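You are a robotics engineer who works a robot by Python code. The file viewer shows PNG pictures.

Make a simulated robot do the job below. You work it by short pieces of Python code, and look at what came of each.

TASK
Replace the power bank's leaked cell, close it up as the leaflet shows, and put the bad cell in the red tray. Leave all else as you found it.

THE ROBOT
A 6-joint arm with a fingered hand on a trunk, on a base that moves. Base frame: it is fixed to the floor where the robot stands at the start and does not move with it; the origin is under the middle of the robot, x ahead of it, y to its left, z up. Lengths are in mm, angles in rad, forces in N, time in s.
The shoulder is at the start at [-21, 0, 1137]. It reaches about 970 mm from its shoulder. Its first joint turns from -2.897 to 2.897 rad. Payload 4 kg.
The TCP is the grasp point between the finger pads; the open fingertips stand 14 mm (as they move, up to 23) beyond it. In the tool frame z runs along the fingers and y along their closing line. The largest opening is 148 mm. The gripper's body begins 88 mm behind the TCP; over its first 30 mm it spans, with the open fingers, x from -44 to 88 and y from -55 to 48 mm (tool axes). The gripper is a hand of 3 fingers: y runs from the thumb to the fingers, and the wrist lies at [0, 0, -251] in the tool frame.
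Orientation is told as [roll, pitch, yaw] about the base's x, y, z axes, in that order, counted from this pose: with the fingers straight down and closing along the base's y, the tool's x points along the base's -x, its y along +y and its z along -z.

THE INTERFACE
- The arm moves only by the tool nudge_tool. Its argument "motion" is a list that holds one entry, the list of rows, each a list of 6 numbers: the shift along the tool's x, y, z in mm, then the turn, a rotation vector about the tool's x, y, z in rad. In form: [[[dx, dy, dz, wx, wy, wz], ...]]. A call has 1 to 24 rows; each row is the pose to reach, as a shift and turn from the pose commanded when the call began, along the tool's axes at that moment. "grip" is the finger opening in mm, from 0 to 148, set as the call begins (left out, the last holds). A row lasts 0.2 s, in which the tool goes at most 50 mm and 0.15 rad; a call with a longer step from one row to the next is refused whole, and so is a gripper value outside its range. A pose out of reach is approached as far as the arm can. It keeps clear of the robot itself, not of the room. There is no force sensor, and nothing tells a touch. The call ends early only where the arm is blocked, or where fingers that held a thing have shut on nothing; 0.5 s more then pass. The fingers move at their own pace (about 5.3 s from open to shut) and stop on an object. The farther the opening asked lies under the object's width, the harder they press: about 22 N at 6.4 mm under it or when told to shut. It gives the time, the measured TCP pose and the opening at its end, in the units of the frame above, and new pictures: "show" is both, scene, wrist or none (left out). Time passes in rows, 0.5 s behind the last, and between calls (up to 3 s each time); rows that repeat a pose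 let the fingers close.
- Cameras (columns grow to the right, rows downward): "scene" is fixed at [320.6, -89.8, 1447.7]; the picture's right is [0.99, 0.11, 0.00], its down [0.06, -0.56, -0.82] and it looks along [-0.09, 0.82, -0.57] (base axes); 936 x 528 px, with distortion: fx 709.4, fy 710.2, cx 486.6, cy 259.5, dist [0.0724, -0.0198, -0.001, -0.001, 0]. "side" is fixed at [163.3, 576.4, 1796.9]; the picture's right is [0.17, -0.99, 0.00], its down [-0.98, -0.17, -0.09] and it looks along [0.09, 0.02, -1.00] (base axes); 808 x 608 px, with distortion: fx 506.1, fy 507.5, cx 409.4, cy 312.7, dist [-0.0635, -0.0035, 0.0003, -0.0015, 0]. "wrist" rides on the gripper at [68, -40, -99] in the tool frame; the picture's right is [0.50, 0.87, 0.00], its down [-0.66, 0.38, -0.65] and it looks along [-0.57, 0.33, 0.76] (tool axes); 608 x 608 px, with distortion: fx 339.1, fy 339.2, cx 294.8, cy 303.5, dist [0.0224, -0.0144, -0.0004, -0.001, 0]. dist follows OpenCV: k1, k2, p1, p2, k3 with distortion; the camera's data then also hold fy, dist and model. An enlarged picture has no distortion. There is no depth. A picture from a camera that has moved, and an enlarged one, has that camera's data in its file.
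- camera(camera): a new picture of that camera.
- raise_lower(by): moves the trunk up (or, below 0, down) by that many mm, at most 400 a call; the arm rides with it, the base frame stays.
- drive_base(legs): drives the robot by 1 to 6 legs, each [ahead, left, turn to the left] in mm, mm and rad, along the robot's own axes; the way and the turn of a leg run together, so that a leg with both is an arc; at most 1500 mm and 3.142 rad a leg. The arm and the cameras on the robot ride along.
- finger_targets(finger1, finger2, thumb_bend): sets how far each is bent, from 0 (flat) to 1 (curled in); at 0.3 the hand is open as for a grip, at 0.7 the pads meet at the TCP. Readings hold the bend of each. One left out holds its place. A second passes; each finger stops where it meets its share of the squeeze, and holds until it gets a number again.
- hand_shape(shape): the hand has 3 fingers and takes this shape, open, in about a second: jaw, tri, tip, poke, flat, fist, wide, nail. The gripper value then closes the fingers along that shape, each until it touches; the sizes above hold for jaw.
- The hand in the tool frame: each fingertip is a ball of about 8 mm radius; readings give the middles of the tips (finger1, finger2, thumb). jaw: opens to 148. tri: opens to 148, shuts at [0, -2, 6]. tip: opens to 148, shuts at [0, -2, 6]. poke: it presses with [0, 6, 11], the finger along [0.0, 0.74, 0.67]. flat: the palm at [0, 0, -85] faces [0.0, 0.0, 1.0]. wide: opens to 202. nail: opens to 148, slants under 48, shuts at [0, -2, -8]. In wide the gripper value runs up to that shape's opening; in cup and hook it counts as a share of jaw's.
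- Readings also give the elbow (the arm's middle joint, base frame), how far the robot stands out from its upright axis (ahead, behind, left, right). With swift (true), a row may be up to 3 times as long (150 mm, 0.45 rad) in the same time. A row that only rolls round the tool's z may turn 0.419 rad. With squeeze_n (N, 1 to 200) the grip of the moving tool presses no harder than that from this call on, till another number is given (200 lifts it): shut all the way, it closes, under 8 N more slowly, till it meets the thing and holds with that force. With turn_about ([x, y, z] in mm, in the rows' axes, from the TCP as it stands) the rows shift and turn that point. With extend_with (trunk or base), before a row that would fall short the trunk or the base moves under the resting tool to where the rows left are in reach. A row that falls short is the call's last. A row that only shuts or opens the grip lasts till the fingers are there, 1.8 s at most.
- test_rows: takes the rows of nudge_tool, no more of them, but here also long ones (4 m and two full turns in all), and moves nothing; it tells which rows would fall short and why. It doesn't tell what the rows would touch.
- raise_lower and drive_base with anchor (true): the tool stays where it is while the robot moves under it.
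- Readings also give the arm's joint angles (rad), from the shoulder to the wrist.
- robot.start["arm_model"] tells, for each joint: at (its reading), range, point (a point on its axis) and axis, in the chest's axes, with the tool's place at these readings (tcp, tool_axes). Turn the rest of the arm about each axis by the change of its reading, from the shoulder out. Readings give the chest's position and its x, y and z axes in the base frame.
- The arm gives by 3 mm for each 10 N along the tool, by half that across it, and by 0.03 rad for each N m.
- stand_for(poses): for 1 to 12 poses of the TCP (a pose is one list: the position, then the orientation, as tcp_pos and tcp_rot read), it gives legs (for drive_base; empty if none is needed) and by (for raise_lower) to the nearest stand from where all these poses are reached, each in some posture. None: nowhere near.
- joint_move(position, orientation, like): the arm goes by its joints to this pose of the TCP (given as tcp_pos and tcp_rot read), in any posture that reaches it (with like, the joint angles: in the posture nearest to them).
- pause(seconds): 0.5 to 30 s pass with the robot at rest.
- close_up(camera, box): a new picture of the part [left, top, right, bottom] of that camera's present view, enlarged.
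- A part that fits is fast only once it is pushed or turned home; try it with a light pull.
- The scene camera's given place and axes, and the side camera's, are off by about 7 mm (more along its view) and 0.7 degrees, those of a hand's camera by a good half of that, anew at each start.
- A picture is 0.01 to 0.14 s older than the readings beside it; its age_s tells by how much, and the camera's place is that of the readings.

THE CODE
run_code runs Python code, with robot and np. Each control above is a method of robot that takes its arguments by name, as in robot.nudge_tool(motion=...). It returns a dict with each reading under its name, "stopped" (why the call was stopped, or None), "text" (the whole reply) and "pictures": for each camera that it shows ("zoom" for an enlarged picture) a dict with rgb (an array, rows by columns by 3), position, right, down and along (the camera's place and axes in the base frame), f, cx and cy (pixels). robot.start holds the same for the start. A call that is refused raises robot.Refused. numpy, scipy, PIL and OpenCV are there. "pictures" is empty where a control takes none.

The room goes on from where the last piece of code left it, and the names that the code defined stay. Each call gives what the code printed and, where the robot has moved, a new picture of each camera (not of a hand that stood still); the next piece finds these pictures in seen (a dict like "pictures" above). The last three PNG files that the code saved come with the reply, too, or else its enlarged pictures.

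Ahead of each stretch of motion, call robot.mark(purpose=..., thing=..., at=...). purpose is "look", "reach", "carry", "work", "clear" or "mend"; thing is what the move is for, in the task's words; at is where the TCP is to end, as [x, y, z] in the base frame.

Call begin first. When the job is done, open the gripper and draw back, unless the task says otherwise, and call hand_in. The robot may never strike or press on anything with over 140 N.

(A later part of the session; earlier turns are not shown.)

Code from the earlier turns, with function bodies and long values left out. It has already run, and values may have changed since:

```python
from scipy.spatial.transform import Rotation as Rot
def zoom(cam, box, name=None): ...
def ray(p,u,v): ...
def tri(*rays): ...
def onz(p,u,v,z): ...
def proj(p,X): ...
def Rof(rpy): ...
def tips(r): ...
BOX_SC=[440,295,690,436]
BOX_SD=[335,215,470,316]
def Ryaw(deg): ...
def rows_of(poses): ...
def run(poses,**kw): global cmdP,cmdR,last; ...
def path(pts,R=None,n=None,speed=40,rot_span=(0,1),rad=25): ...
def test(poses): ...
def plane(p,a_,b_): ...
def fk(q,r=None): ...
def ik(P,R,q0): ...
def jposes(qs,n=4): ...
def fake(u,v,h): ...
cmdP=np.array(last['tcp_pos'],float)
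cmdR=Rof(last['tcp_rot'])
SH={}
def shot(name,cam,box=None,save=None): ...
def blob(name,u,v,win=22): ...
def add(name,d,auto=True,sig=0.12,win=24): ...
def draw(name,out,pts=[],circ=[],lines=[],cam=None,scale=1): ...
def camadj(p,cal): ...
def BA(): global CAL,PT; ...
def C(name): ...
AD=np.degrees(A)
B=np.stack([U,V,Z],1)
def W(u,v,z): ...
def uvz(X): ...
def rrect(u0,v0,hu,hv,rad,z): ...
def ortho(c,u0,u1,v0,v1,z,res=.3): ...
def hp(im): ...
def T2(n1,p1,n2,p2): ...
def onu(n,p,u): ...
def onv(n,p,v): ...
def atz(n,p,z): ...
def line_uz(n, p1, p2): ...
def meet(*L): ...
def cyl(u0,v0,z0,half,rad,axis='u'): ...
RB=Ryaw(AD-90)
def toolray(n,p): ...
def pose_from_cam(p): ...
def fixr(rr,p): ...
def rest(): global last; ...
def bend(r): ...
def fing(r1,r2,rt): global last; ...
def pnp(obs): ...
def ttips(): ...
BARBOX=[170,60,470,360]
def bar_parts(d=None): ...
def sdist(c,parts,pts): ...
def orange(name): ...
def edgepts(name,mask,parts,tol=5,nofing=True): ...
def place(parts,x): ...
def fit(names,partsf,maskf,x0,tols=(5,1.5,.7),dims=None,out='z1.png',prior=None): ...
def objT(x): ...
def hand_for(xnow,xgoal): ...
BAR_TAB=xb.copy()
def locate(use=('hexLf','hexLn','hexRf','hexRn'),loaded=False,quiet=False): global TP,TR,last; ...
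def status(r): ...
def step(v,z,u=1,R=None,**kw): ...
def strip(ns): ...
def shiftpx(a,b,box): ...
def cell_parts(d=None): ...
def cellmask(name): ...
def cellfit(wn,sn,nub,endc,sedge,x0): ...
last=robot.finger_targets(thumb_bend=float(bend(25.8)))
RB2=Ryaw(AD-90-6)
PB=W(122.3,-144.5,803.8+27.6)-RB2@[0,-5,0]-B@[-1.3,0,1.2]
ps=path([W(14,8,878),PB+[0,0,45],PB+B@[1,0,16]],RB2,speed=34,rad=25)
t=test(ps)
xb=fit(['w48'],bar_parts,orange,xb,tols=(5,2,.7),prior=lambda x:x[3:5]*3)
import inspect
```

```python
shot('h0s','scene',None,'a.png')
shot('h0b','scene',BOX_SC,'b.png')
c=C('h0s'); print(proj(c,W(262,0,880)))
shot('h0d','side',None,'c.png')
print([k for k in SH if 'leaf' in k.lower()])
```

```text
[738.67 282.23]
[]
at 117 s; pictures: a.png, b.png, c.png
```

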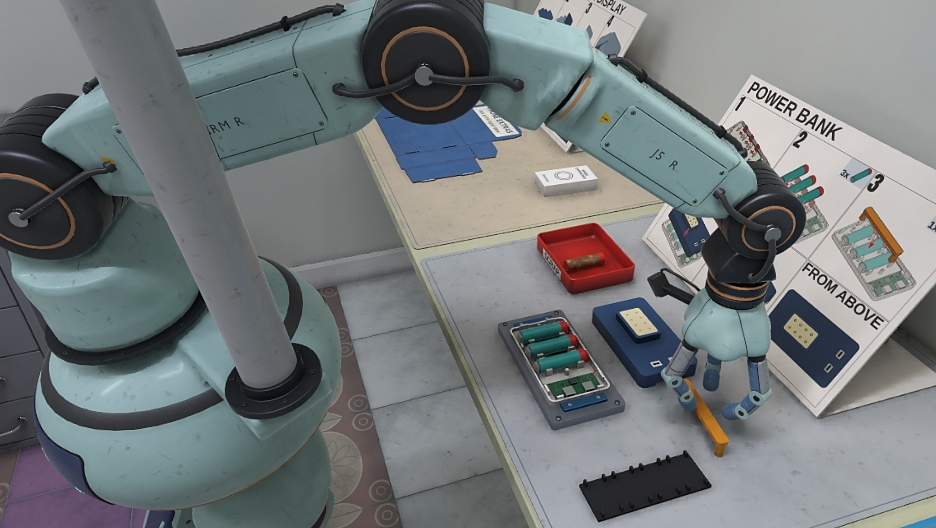

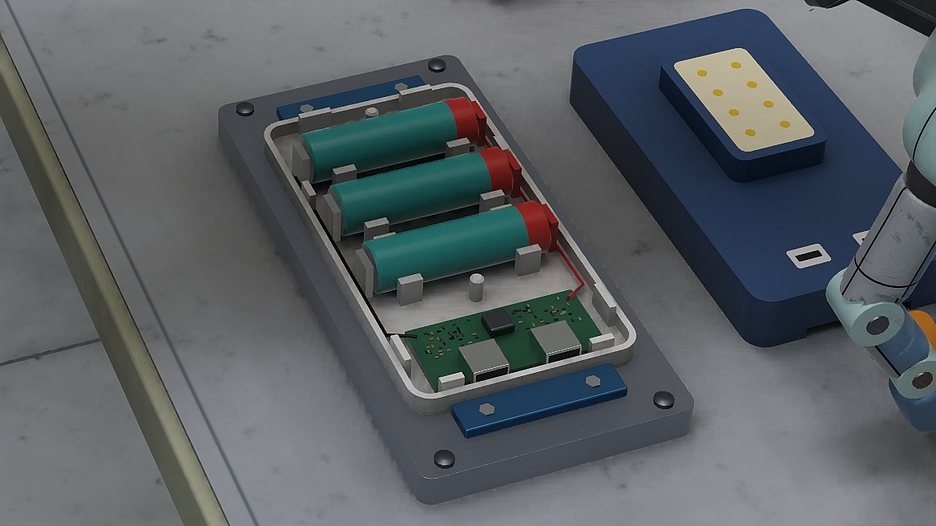

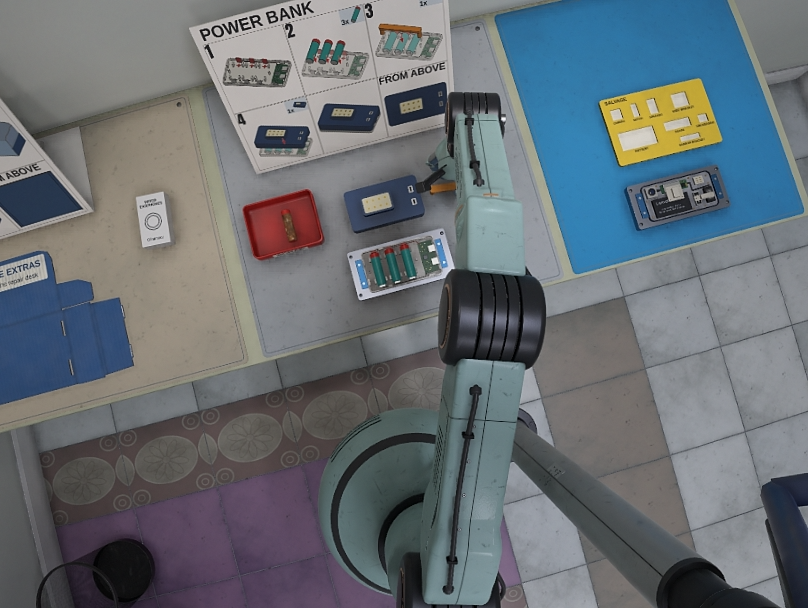

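```python
PB=W(128.0,-144.9,830.0)
robot.mark(purpose='reach',thing='orange hold-down bar',at=PB.tolist())
run(path([PB],RB2,speed=8))
run([(PB,RB2)],grip=10,squeeze_n=8)
print(last['fingertips'])
locate(use=())
shot('h1w','wrist',BARBOX,'a.png')
c=C('h0s'); q=proj(c,W(122.3,-144.5,820)); print(q)
bx=[int(q[0]-78),int(q[1]-44),int(q[0]+78),int(q[1]+44)]
shot('h1s','scene',bx,'b.png')
xb=fit(['h1w','h1s'],bar_parts,orange,[122.3,-144.5,803.8,0,0,-6],out='c.png')
```

```text
t 117.5 raw [ 128.12 -145.37  830.1 ] cmd [ 128.  -144.9  830. ] grip 36.0 jaw [0.61, 0.61, 0.6] [[22.1, 13.6, 5.0], [-22.0, 13.1, 6.2], [0.3, -24.3, 5.7]] 
t 118.6 raw [ 128.07 -145.23  830.3 ] cmd [ 128.  -144.9  830. ] grip 21.5 jaw [0.68, 0.68, 0.64] [[10.4, 7.5, 3.6], [-10.6, 7.7, 2.9], [0.8, -17.0, 4.9]] 
[[10.4, 7.5, 3.6], [-10.6, 7.7, 2.9], [0.8, -17.0, 4.9]]
  true [ 127.5  -143.38  830.44] true-cmd [-0.5   1.52  0.44] n 0 res 0.0 tips [[136.0, -133.8, 826.8], [134.1, -154.7, 827.6], [110.6, -140.9, 825.6]]
[701.21 413.81]
fit [ 123.89 -144.55  805.87    0.99   -3.79   -5.9 ] mad 0.158 [293, 252]
at 119 s; pictures: scene, wrist, side, a.png, b.png, c.png
```

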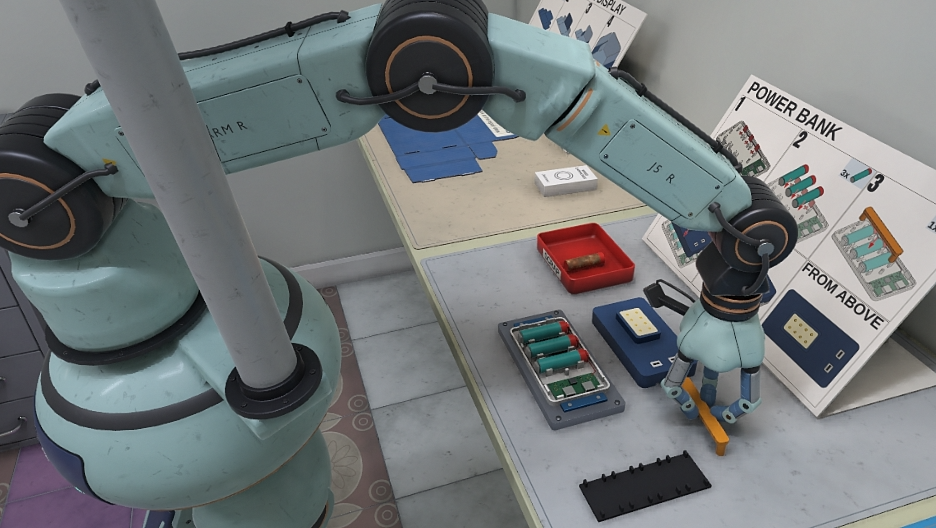

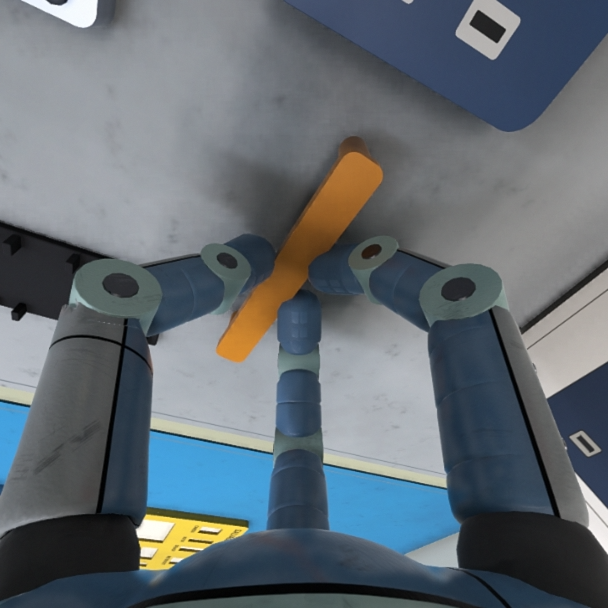

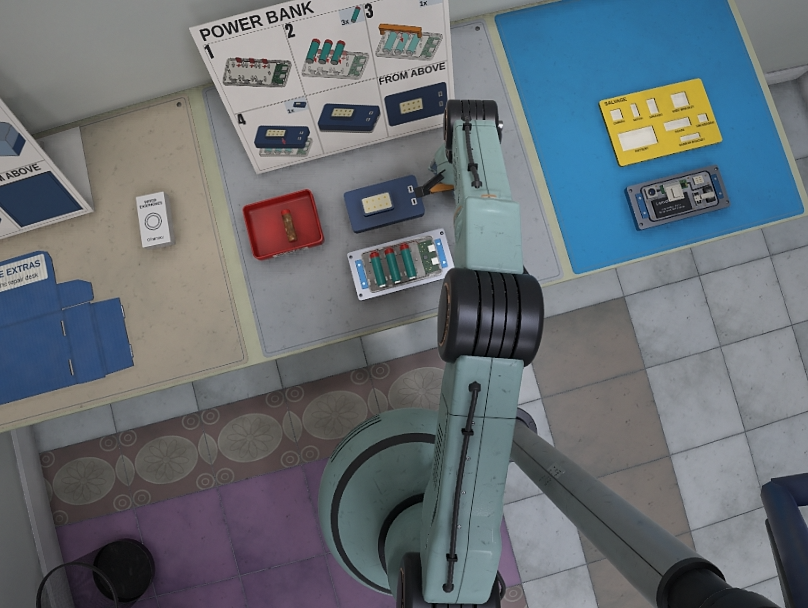

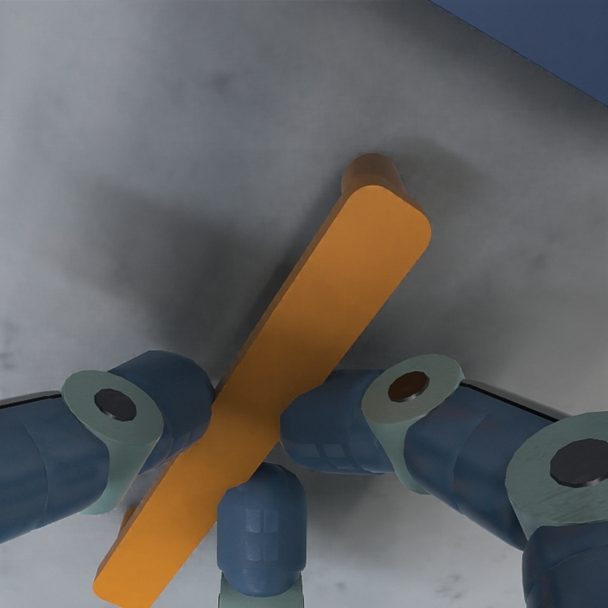

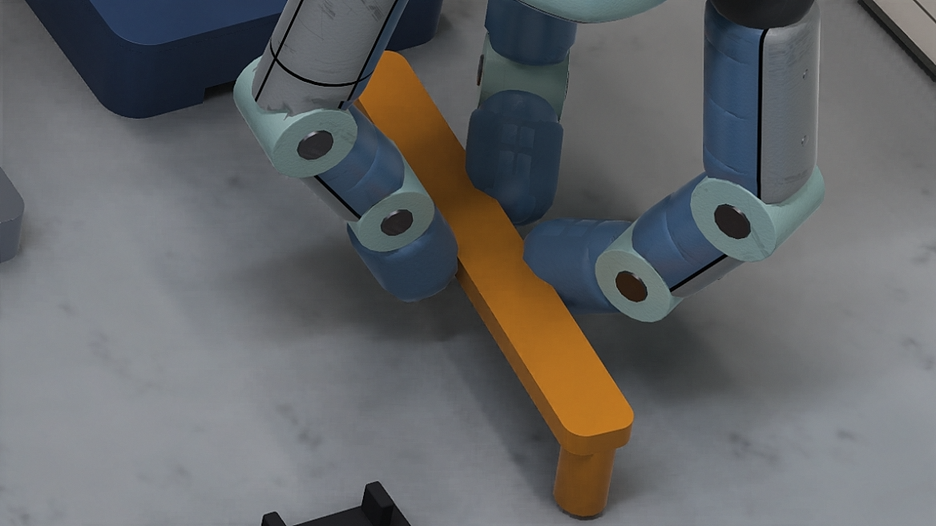

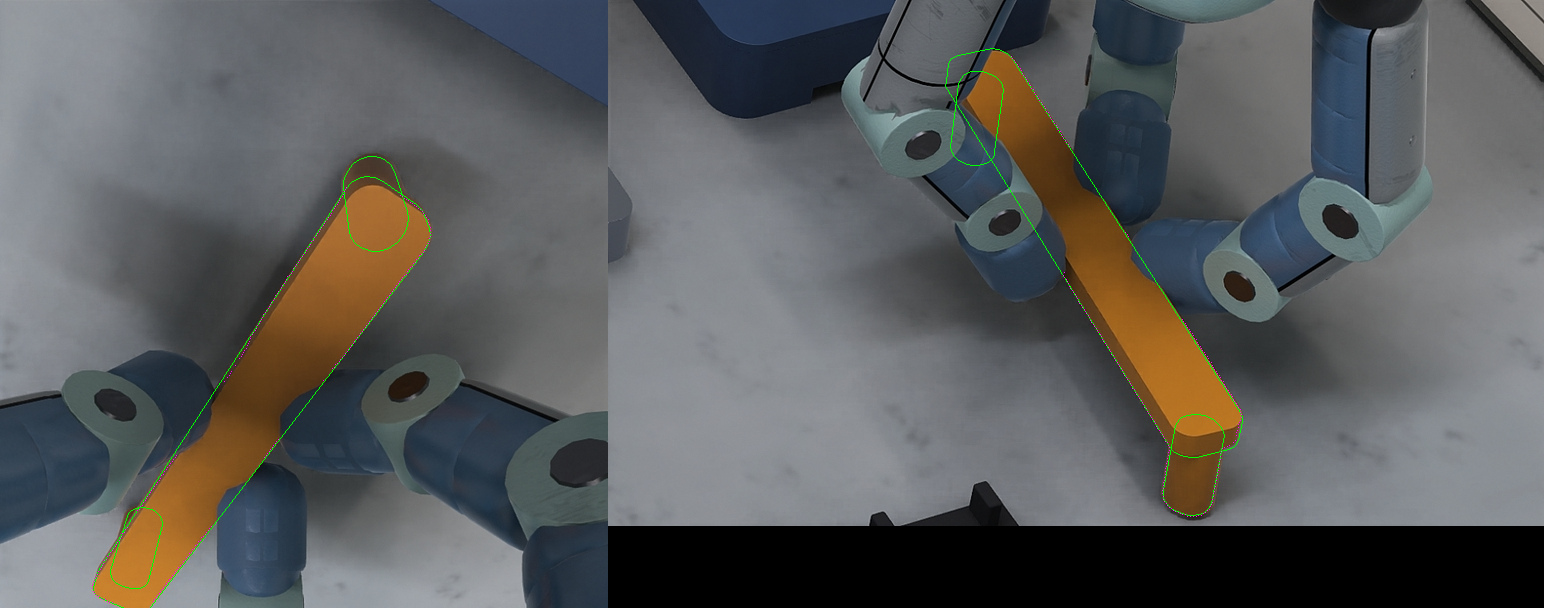

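```python
Pg,Rg=hand_for(xb,[-0.2,16.85,842,0,0,0])
print(uvz(Pg),np.degrees(Rot.from_matrix(RB.T@Rg).as_rotvec()))
ug=uvz(Pg)
ps=path([W(128,-144.9,882),W(ug[0],ug[1],882),Pg],Rg,speed=22,rad=22,rot_span=(.15,.85))
print(len(ps),test(ps))
robot.mark(purpose='carry',thing='orange hold-down bar',at=Pg.tolist())
run(ps)
locate()
shot('h2w','wrist',BARBOX,'a.png')
shot('h2s','scene',[485,295,641,383],'b.png')
xb2=fit(['h2w','h2s'],bar_parts,orange,[-0.2,16.85,842,0,0,0],out='c.png')
```

```text
[  5.48  17.42 865.8 ] [ 3.73 -1.19  0.1 ]
16 every row is in reach
t 122.3 raw [  4.33  16.72 866.  ] cmd [  5.48  17.42 865.8 ] grip 21.2 jaw [0.69, 0.69, 0.64] [[10.4, 8.6, 2.6], [-10.2, 8.5, 3.1], [-0.6, -17.6, 5.1]] 
  true [  4.59  17.3  867.11] true-cmd [-0.89 -0.12  1.31] n 2 res 0.5 tips [[13.0, 27.6, 863.8], [12.8, 7.0, 863.6], [-13.3, 16.7, 863.2]]
fit [ -0.33  14.99 841.3   -1.26  -1.17  -0.05] mad 0.163 [323, 226]
at 122 s; pictures: scene, wrist, side, a.png, b.png, c.png
```

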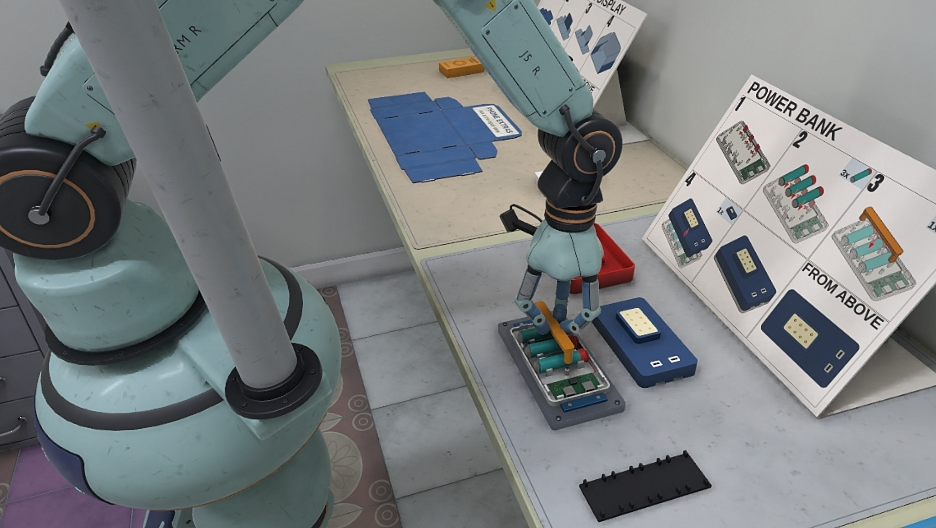

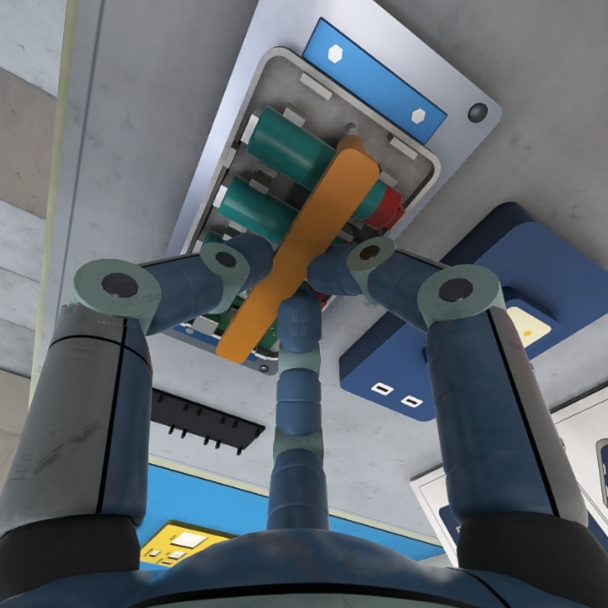

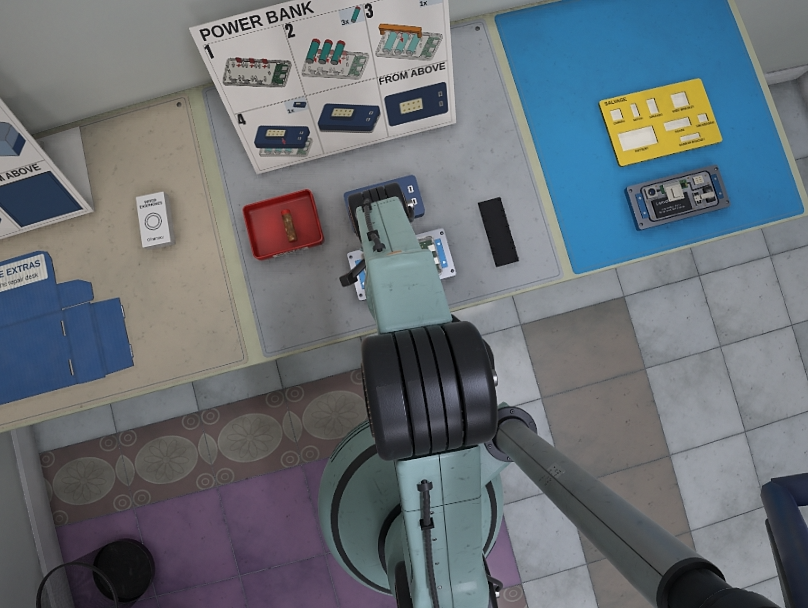

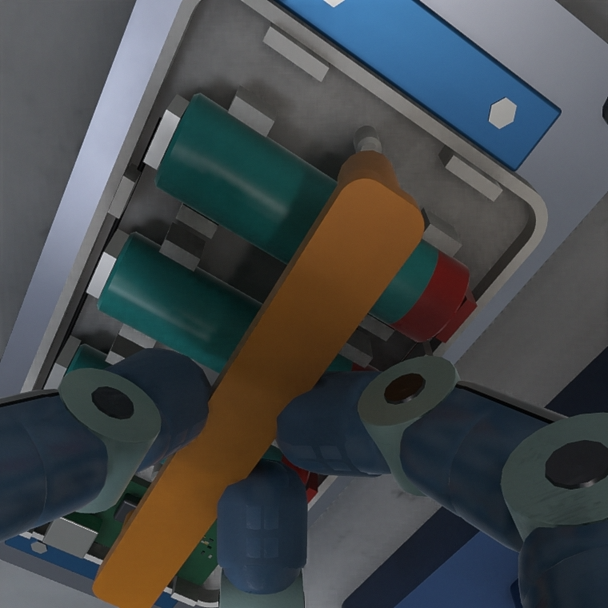

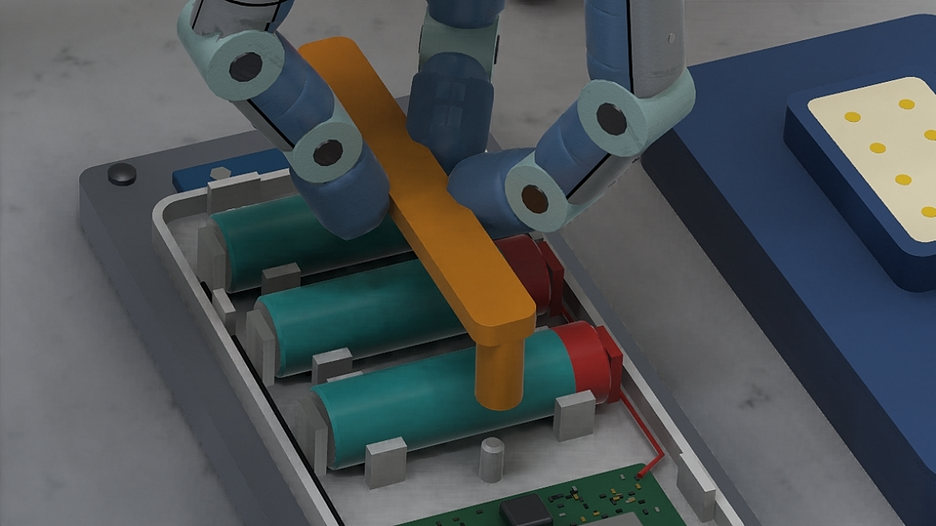

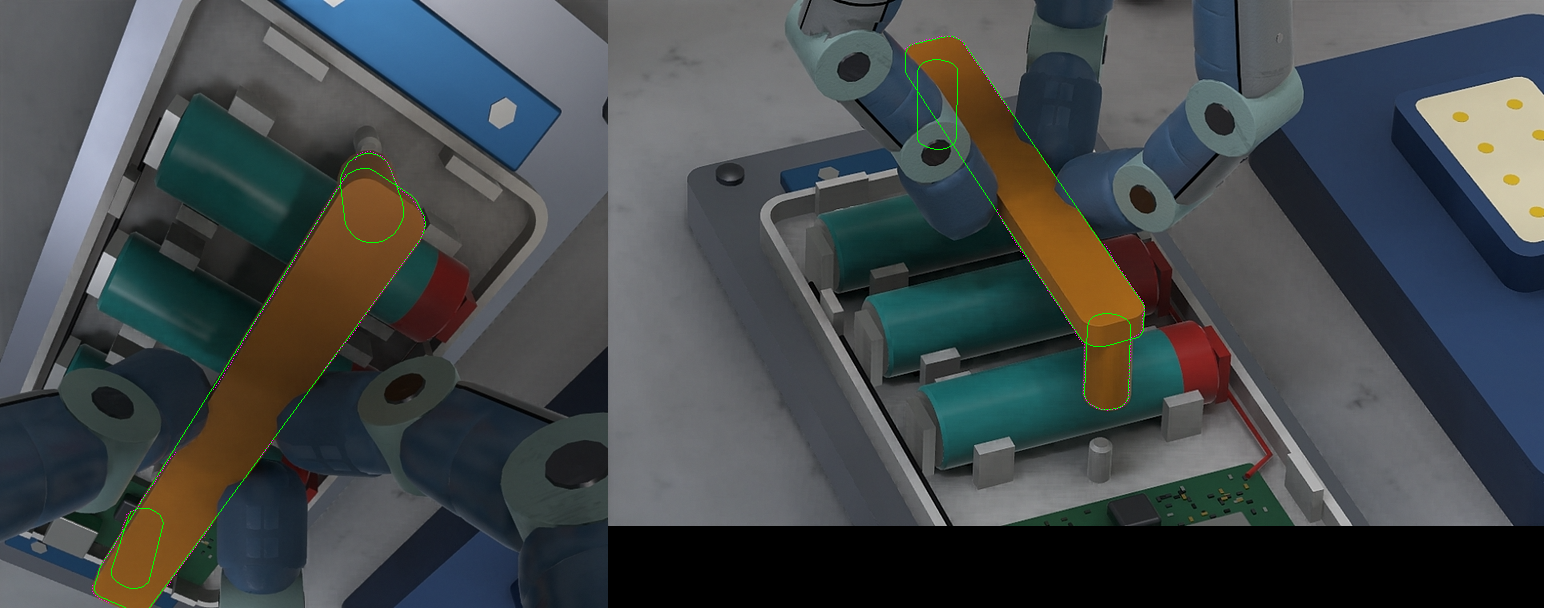

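```python
Pg,Rg=hand_for(xb2,[-0.2,16.8,829.0,0,0,0])
print(uvz(Pg),np.degrees(Rot.from_matrix(RB.T@Rg).as_rotvec()))
robot.mark(purpose='carry',thing='orange hold-down bar',at=Pg.tolist())
run(path([Pg],Rg,speed=6))
locate()
shot('h3w','wrist',BARBOX)
shot('h3s','scene',[485,295,641,383])
xb3=fit(['h3w','h3s'],bar_parts,orange,[-0.2,16.85,829,0,0,0],out='c.png')
def ring(u,v,z,r): return [W(u+r*np.cos(t),v+r*np.sin(t),z) for t in np.linspace(0,2*np.pi,40)]
PL=[ring(u,v,z,r) for u,v in ((-0.2,-30.2),(-0.3,63.9)) for z,r in ((818.3,2.5),(827,2.5),(xb3[2],4.5))]
shot('h3wz','wrist',[300,90,410,200]);draw('h3wz','a.png',lines=PL)
q=proj(C('h0s'),W(0,-30,828));shot('h3sz','scene',[int(q[0]-52),int(q[1]-29),int(q[0]+52),int(q[1]+29)]);draw('h3sz','b.png',lines=PL)
```

```text
[  6.11  18.7  853.43] [ 4.91  0.07 -0.  ]
t 123.4 raw [  5.15  20.2  853.6 ] cmd [  6.11  18.7  853.43] grip 21.2 jaw [0.69, 0.69, 0.64] [[10.4, 8.6, 2.6], [-10.2, 8.5, 3.1], [-0.6, -17.6, 5.1]] 
  true [  5.95  20.3  854.45] true-cmd [-0.16  1.59  1.02] n 2 res 0.8 tips [[14.3, 30.7, 851.2], [14.2, 10.1, 850.7], [-12.0, 19.7, 850.8]]
fit [  0.98  18.23 829.44  -0.43  -1.36   0.2 ] mad 0.159 [333, 217]
at 123 s; pictures: scene, wrist, side, c.png, a.png, b.png
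```

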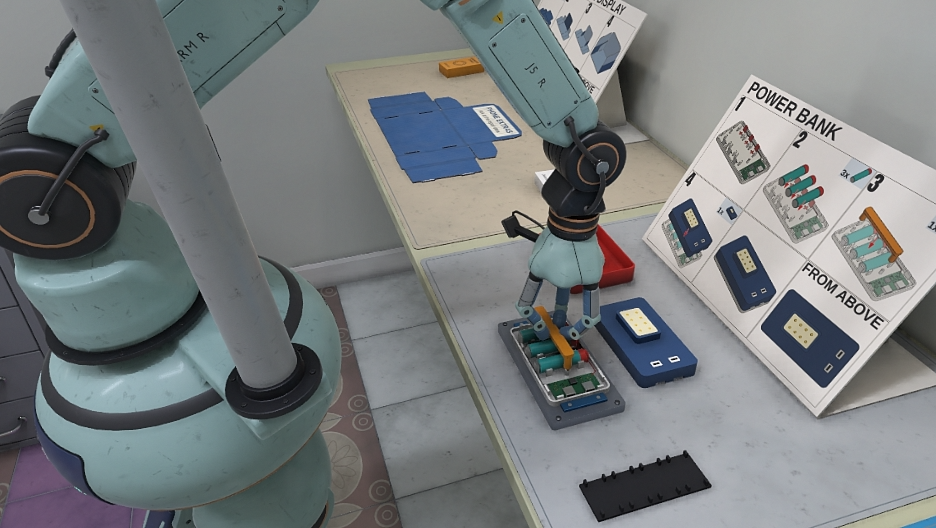

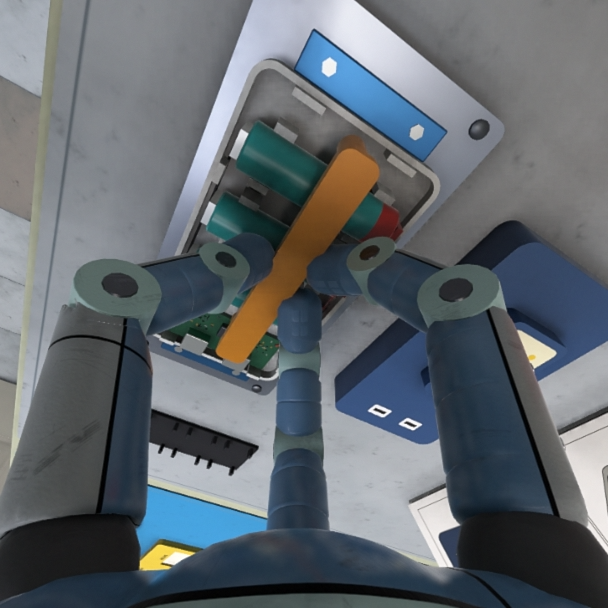

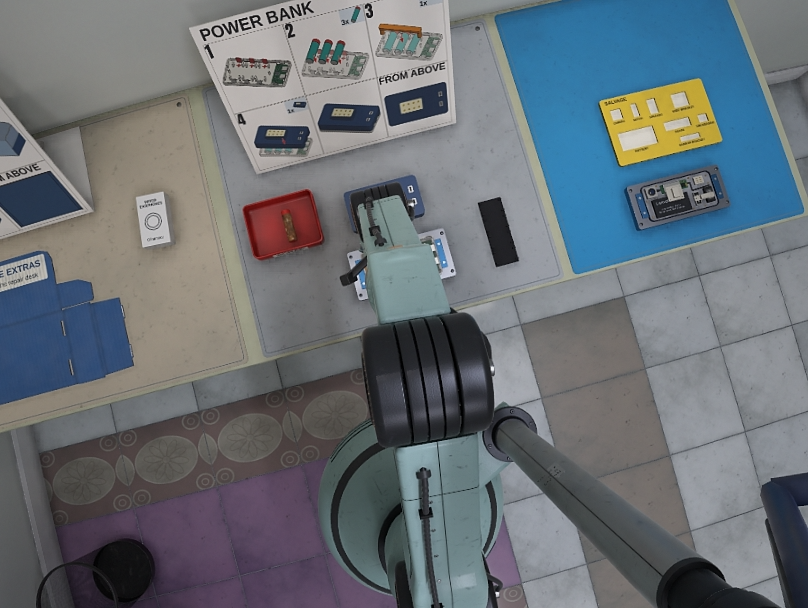

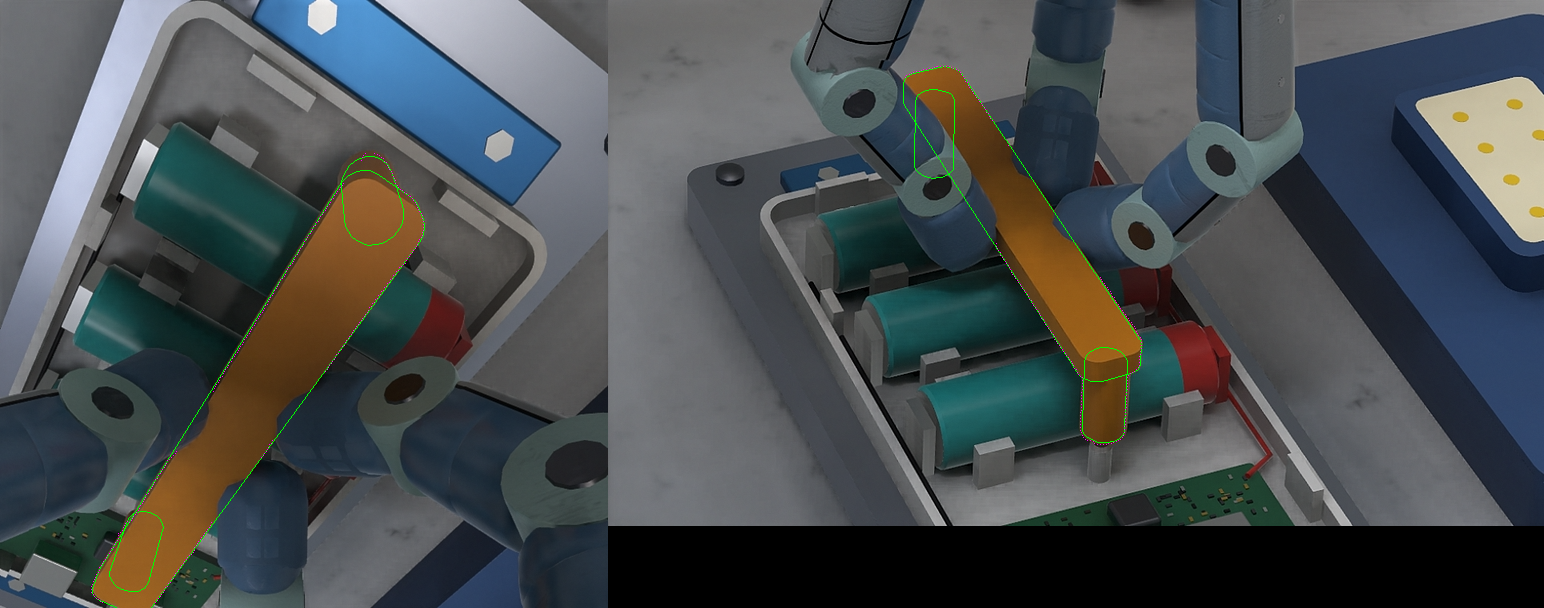

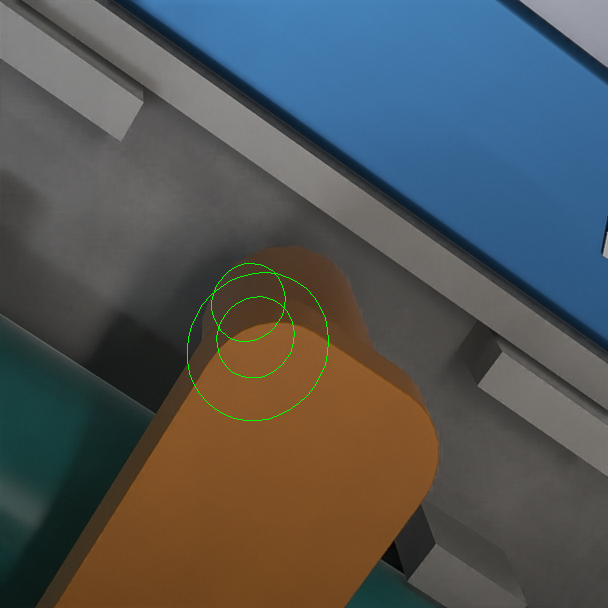

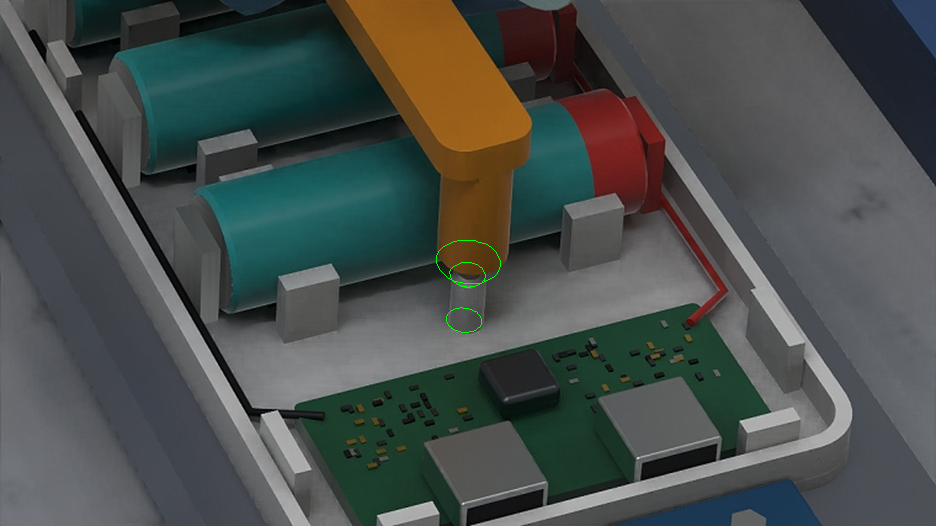

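```python
Pg=cmdP+B@np.array([-1.1,-1.4,-1.4])
robot.mark(purpose='carry',thing='orange hold-down bar',at=Pg.tolist())
run(path([Pg],n=2))
def barlook(tag,x0,loaded=False):
    locate(loaded=loaded)
    shot(tag+'w','wrist',BARBOX)
    shot(tag+'s','scene',[485,295,641,383])
    x=fit([tag+'w',tag+'s'],bar_parts,orange,x0,out='c.png')
    PL=[ring(u,v,z,r) for u,v in ((-0.2,-30.2),(-0.3,63.9)) for z,r in ((818.3,2.5),(827,2.5),(x[2],4.5))]
    q=proj(C('_l'),W(0,64,828));shot(tag+'wz','wrist',[int(q[0]-55),int(q[1]-55),int(q[0]+55),int(q[1]+55)]);draw(tag+'wz','a.png',lines=PL)
    q=proj(C('h0s'),W(0,-30,828));shot(tag+'sz','scene',[int(q[0]-52),int(q[1]-29),int(q[0]+52),int(q[1]+29)]);draw(tag+'sz','b.png',lines=PL)
    return x
xb4=barlook('h4',[-0.2,16.85,828,0,0,0])
```

```text
t 124.0 raw [  5.96  16.42 851.4 ] cmd [  5.01  17.3  852.03] grip 21.2 jaw [0.69, 0.69, 0.64] [[10.4, 8.6, 2.6], [-10.2, 8.5, 3.1], [-0.6, -17.6, 5.1]] 
  true [  5.48  18.44 852.61] true-cmd [0.47 1.13 0.58] n 2 res 1.2 tips [[13.8, 28.9, 849.3], [13.7, 8.3, 848.8], [-12.5, 17.8, 849.0]]
fit [  0.3   16.47 827.72  -0.22  -1.     0.27] mad 0.16 [333, 215]
at 124 s; pictures: scene, wrist, side, c.png, a.png, b.png
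```

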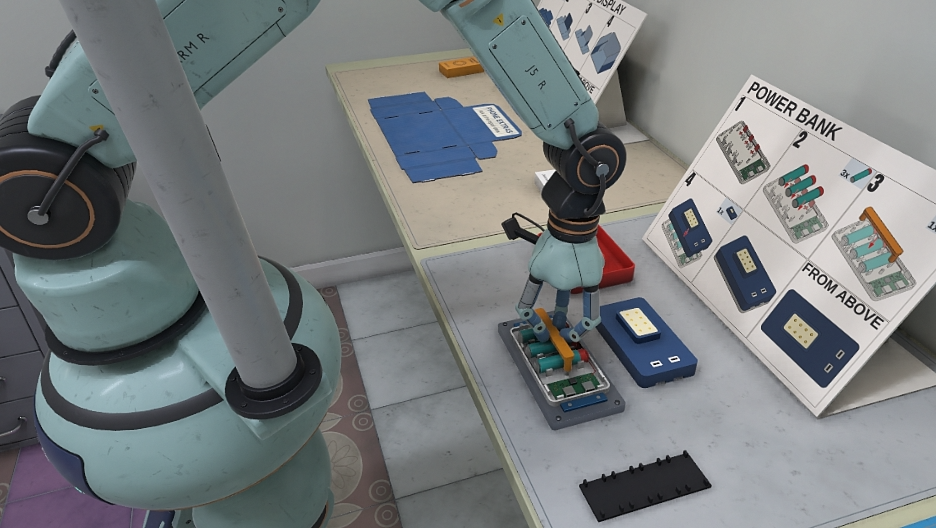

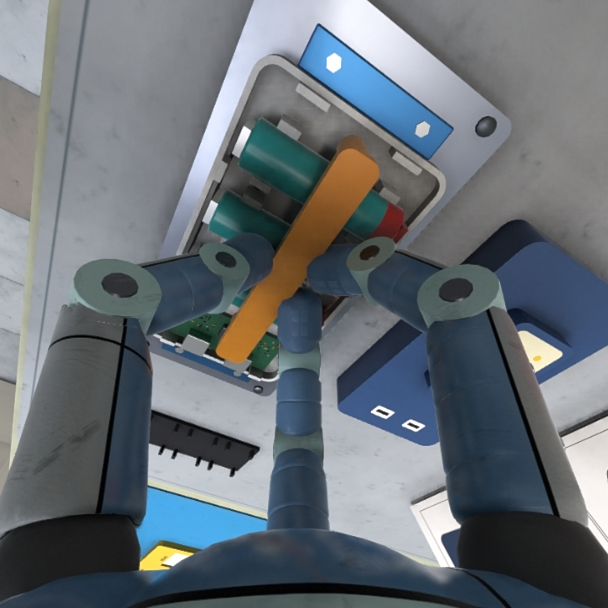

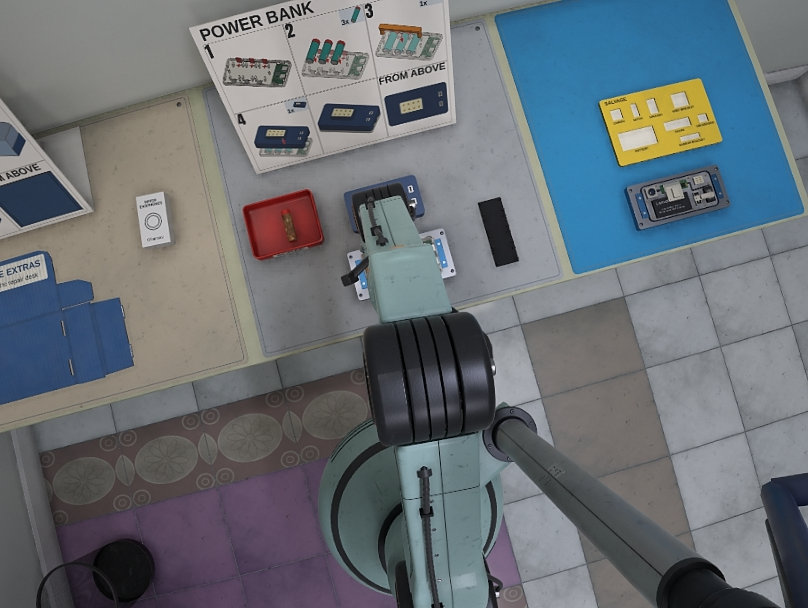

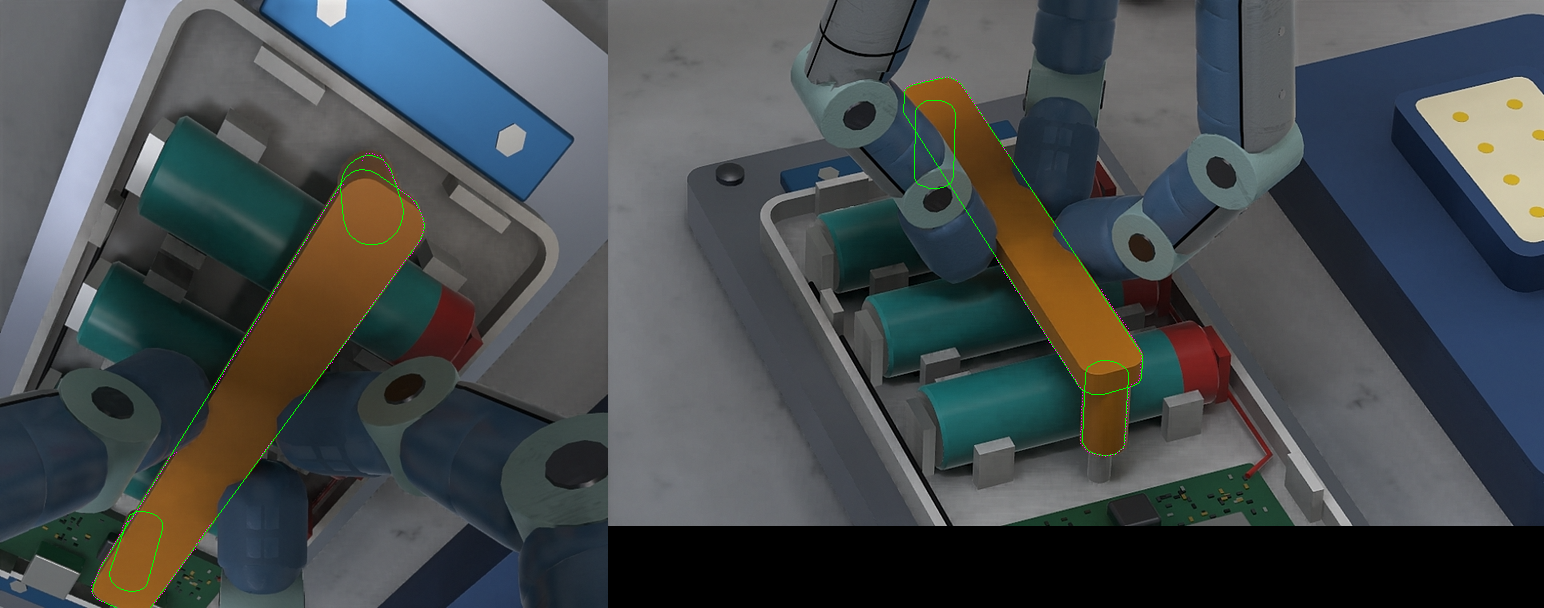

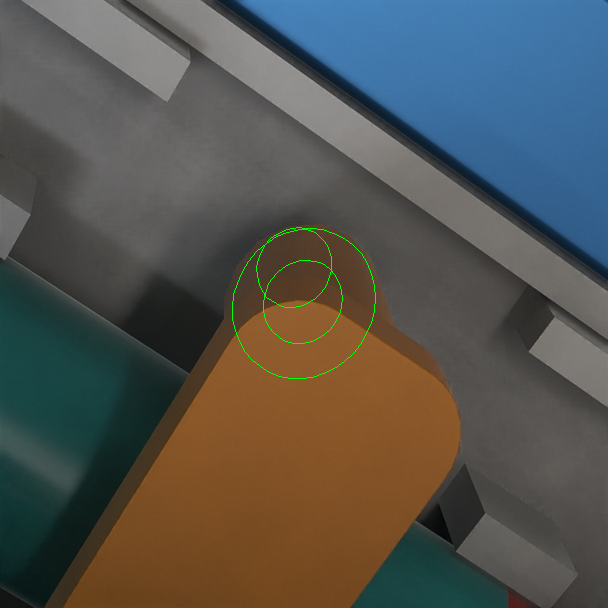

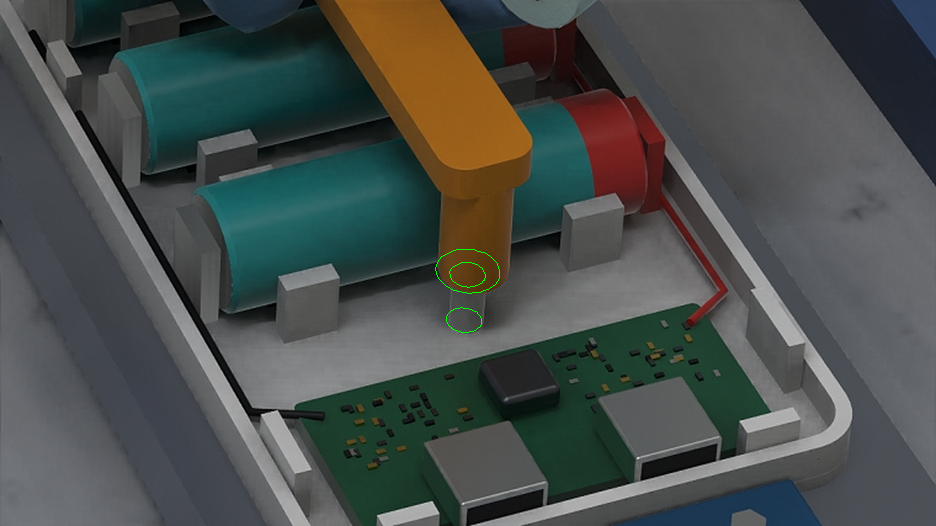

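```python
P1,R1=hand_for([0.3,16.5,827.7,0,0,0.4],[-0.2,16.6,827.2,0,0,0])
P2=P1+np.array([0,0,-4.3])
robot.mark(purpose='work',thing='orange hold-down bar',at=P2.tolist())
run([(P1,R1),(P1+np.array([0,0,-1.2]),R1),(P1+np.array([0,0,-2.8]),R1),(P2,R1)])
xb5=barlook('h5',[-0.2,16.85,823,0,0,0],loaded=True)
```

```text
t 124.9 raw [  4.53  17.4  847.8 ] cmd [  4.51  17.37 847.23] grip 21.5 jaw [0.69, 0.69, 0.64] [[10.4, 8.6, 2.6], [-10.2, 8.5, 3.1], [-0.6, -17.6, 5.1]] 
  true [  4.47  18.36 848.7 ] true-cmd [-0.04  0.99  1.47] n 2 res 1.2 tips [[12.9, 28.7, 845.4], [12.7, 8.1, 844.9], [-13.5, 17.8, 845.0]]
fit [ -0.26  16.76 823.57   0.61  -2.07  -0.08] mad 0.154 [331, 222]
at 125 s; pictures: scene, wrist, side, c.png, a.png, b.png
```

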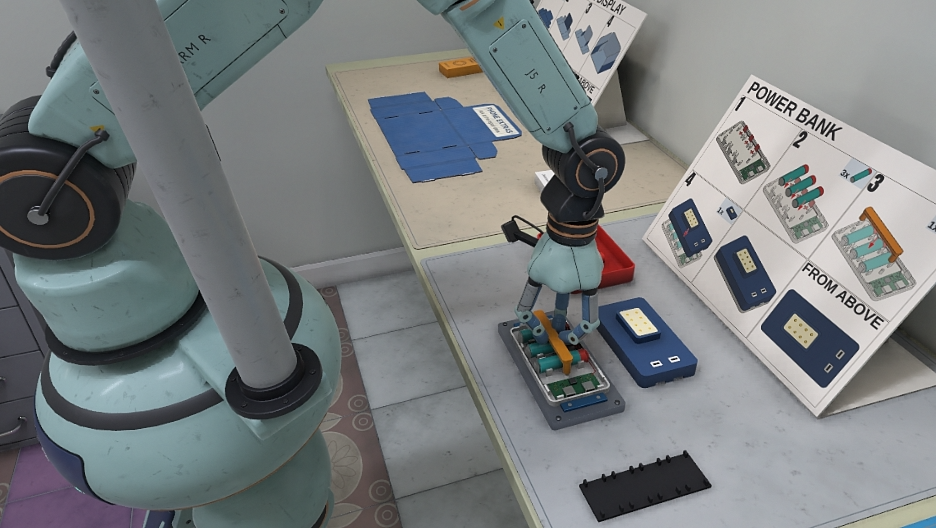

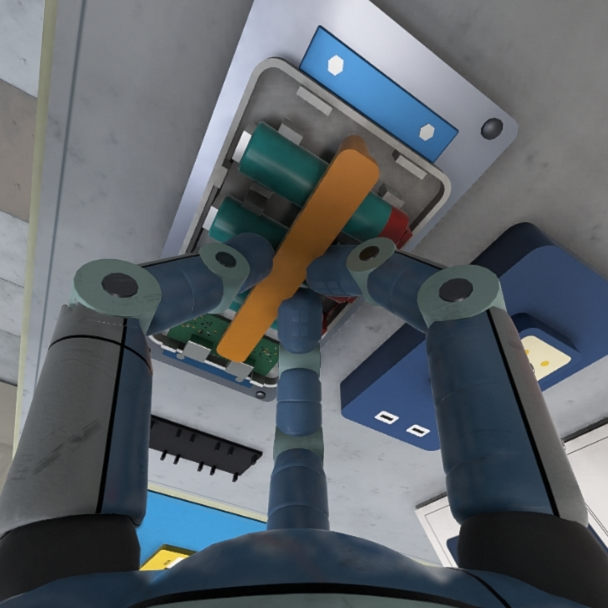

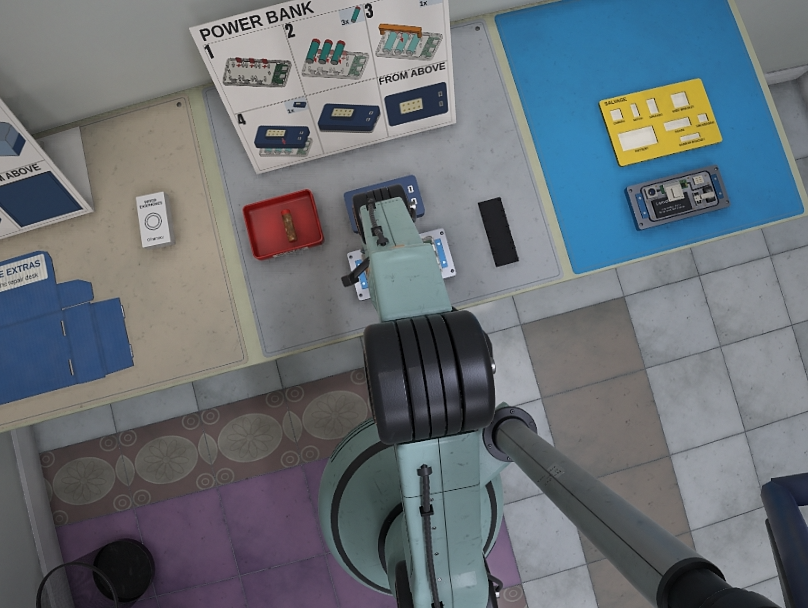

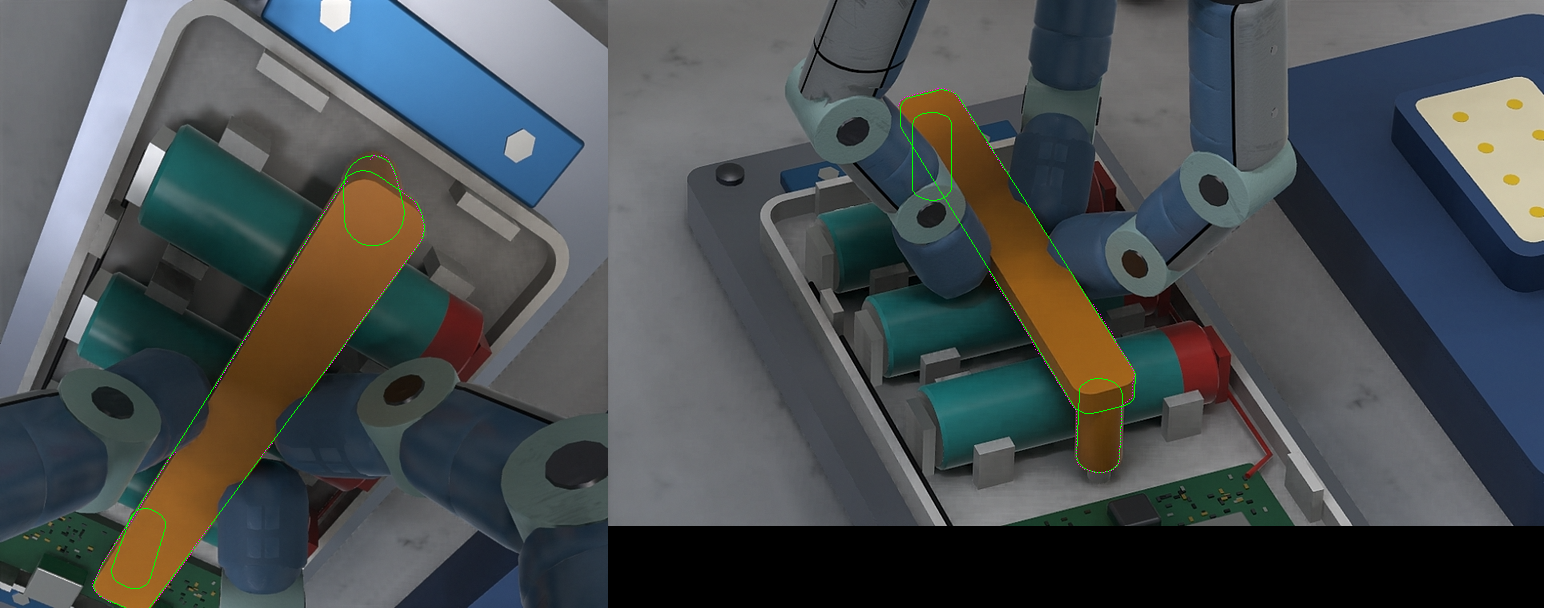

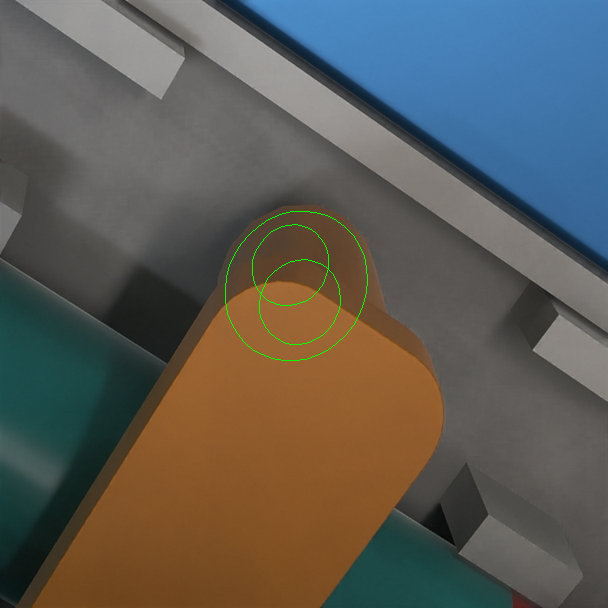

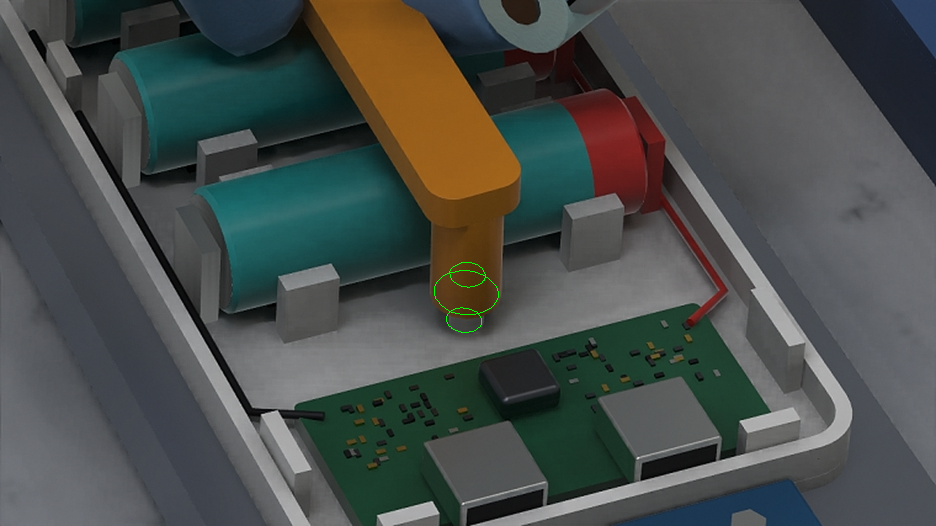

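```python
P2=cmdP+B@np.array([0.6,0,-1.5])
robot.mark(purpose='work',thing='orange hold-down bar',at=P2.tolist())
run([(P2,cmdR)])
robot.mark(purpose='clear',thing='orange hold-down bar',at=P2.tolist())
run([(P2,cmdR)],grip=35)
xb6=barlook('h6',[-0.2,16.85,821,0,0,0])
```

```text
t 125.3 raw [  4.44  17.44 847.6 ] cmd [  5.11  17.37 845.73] grip 21.8 jaw [0.69, 0.69, 0.64] [[10.4, 8.6, 2.6], [-10.2, 8.5, 3.1], [-0.1, -17.6, 4.9]] 
t 126.6 raw [  5.34  17.48 847.  ] cmd [  5.11  17.37 845.73] grip 38.8 jaw [0.61, 0.61, 0.59] [[20.5, 12.0, 5.2], [-21.6, 12.9, 4.8], [0.2, -28.1, 6.0]] 
  true [  4.63  18.17 847.63] true-cmd [-0.49  0.8   1.91] n 2 res 2.1 tips [[16.3, 38.6, 841.5], [17.0, -3.5, 841.7], [-23.9, 18.5, 844.0]]
fit [ -0.26  16.59 819.01   0.03   0.21  -0.09] mad 0.13 [409, 305]
at 127 s; pictures: scene, wrist, side, c.png, a.png, b.png
```

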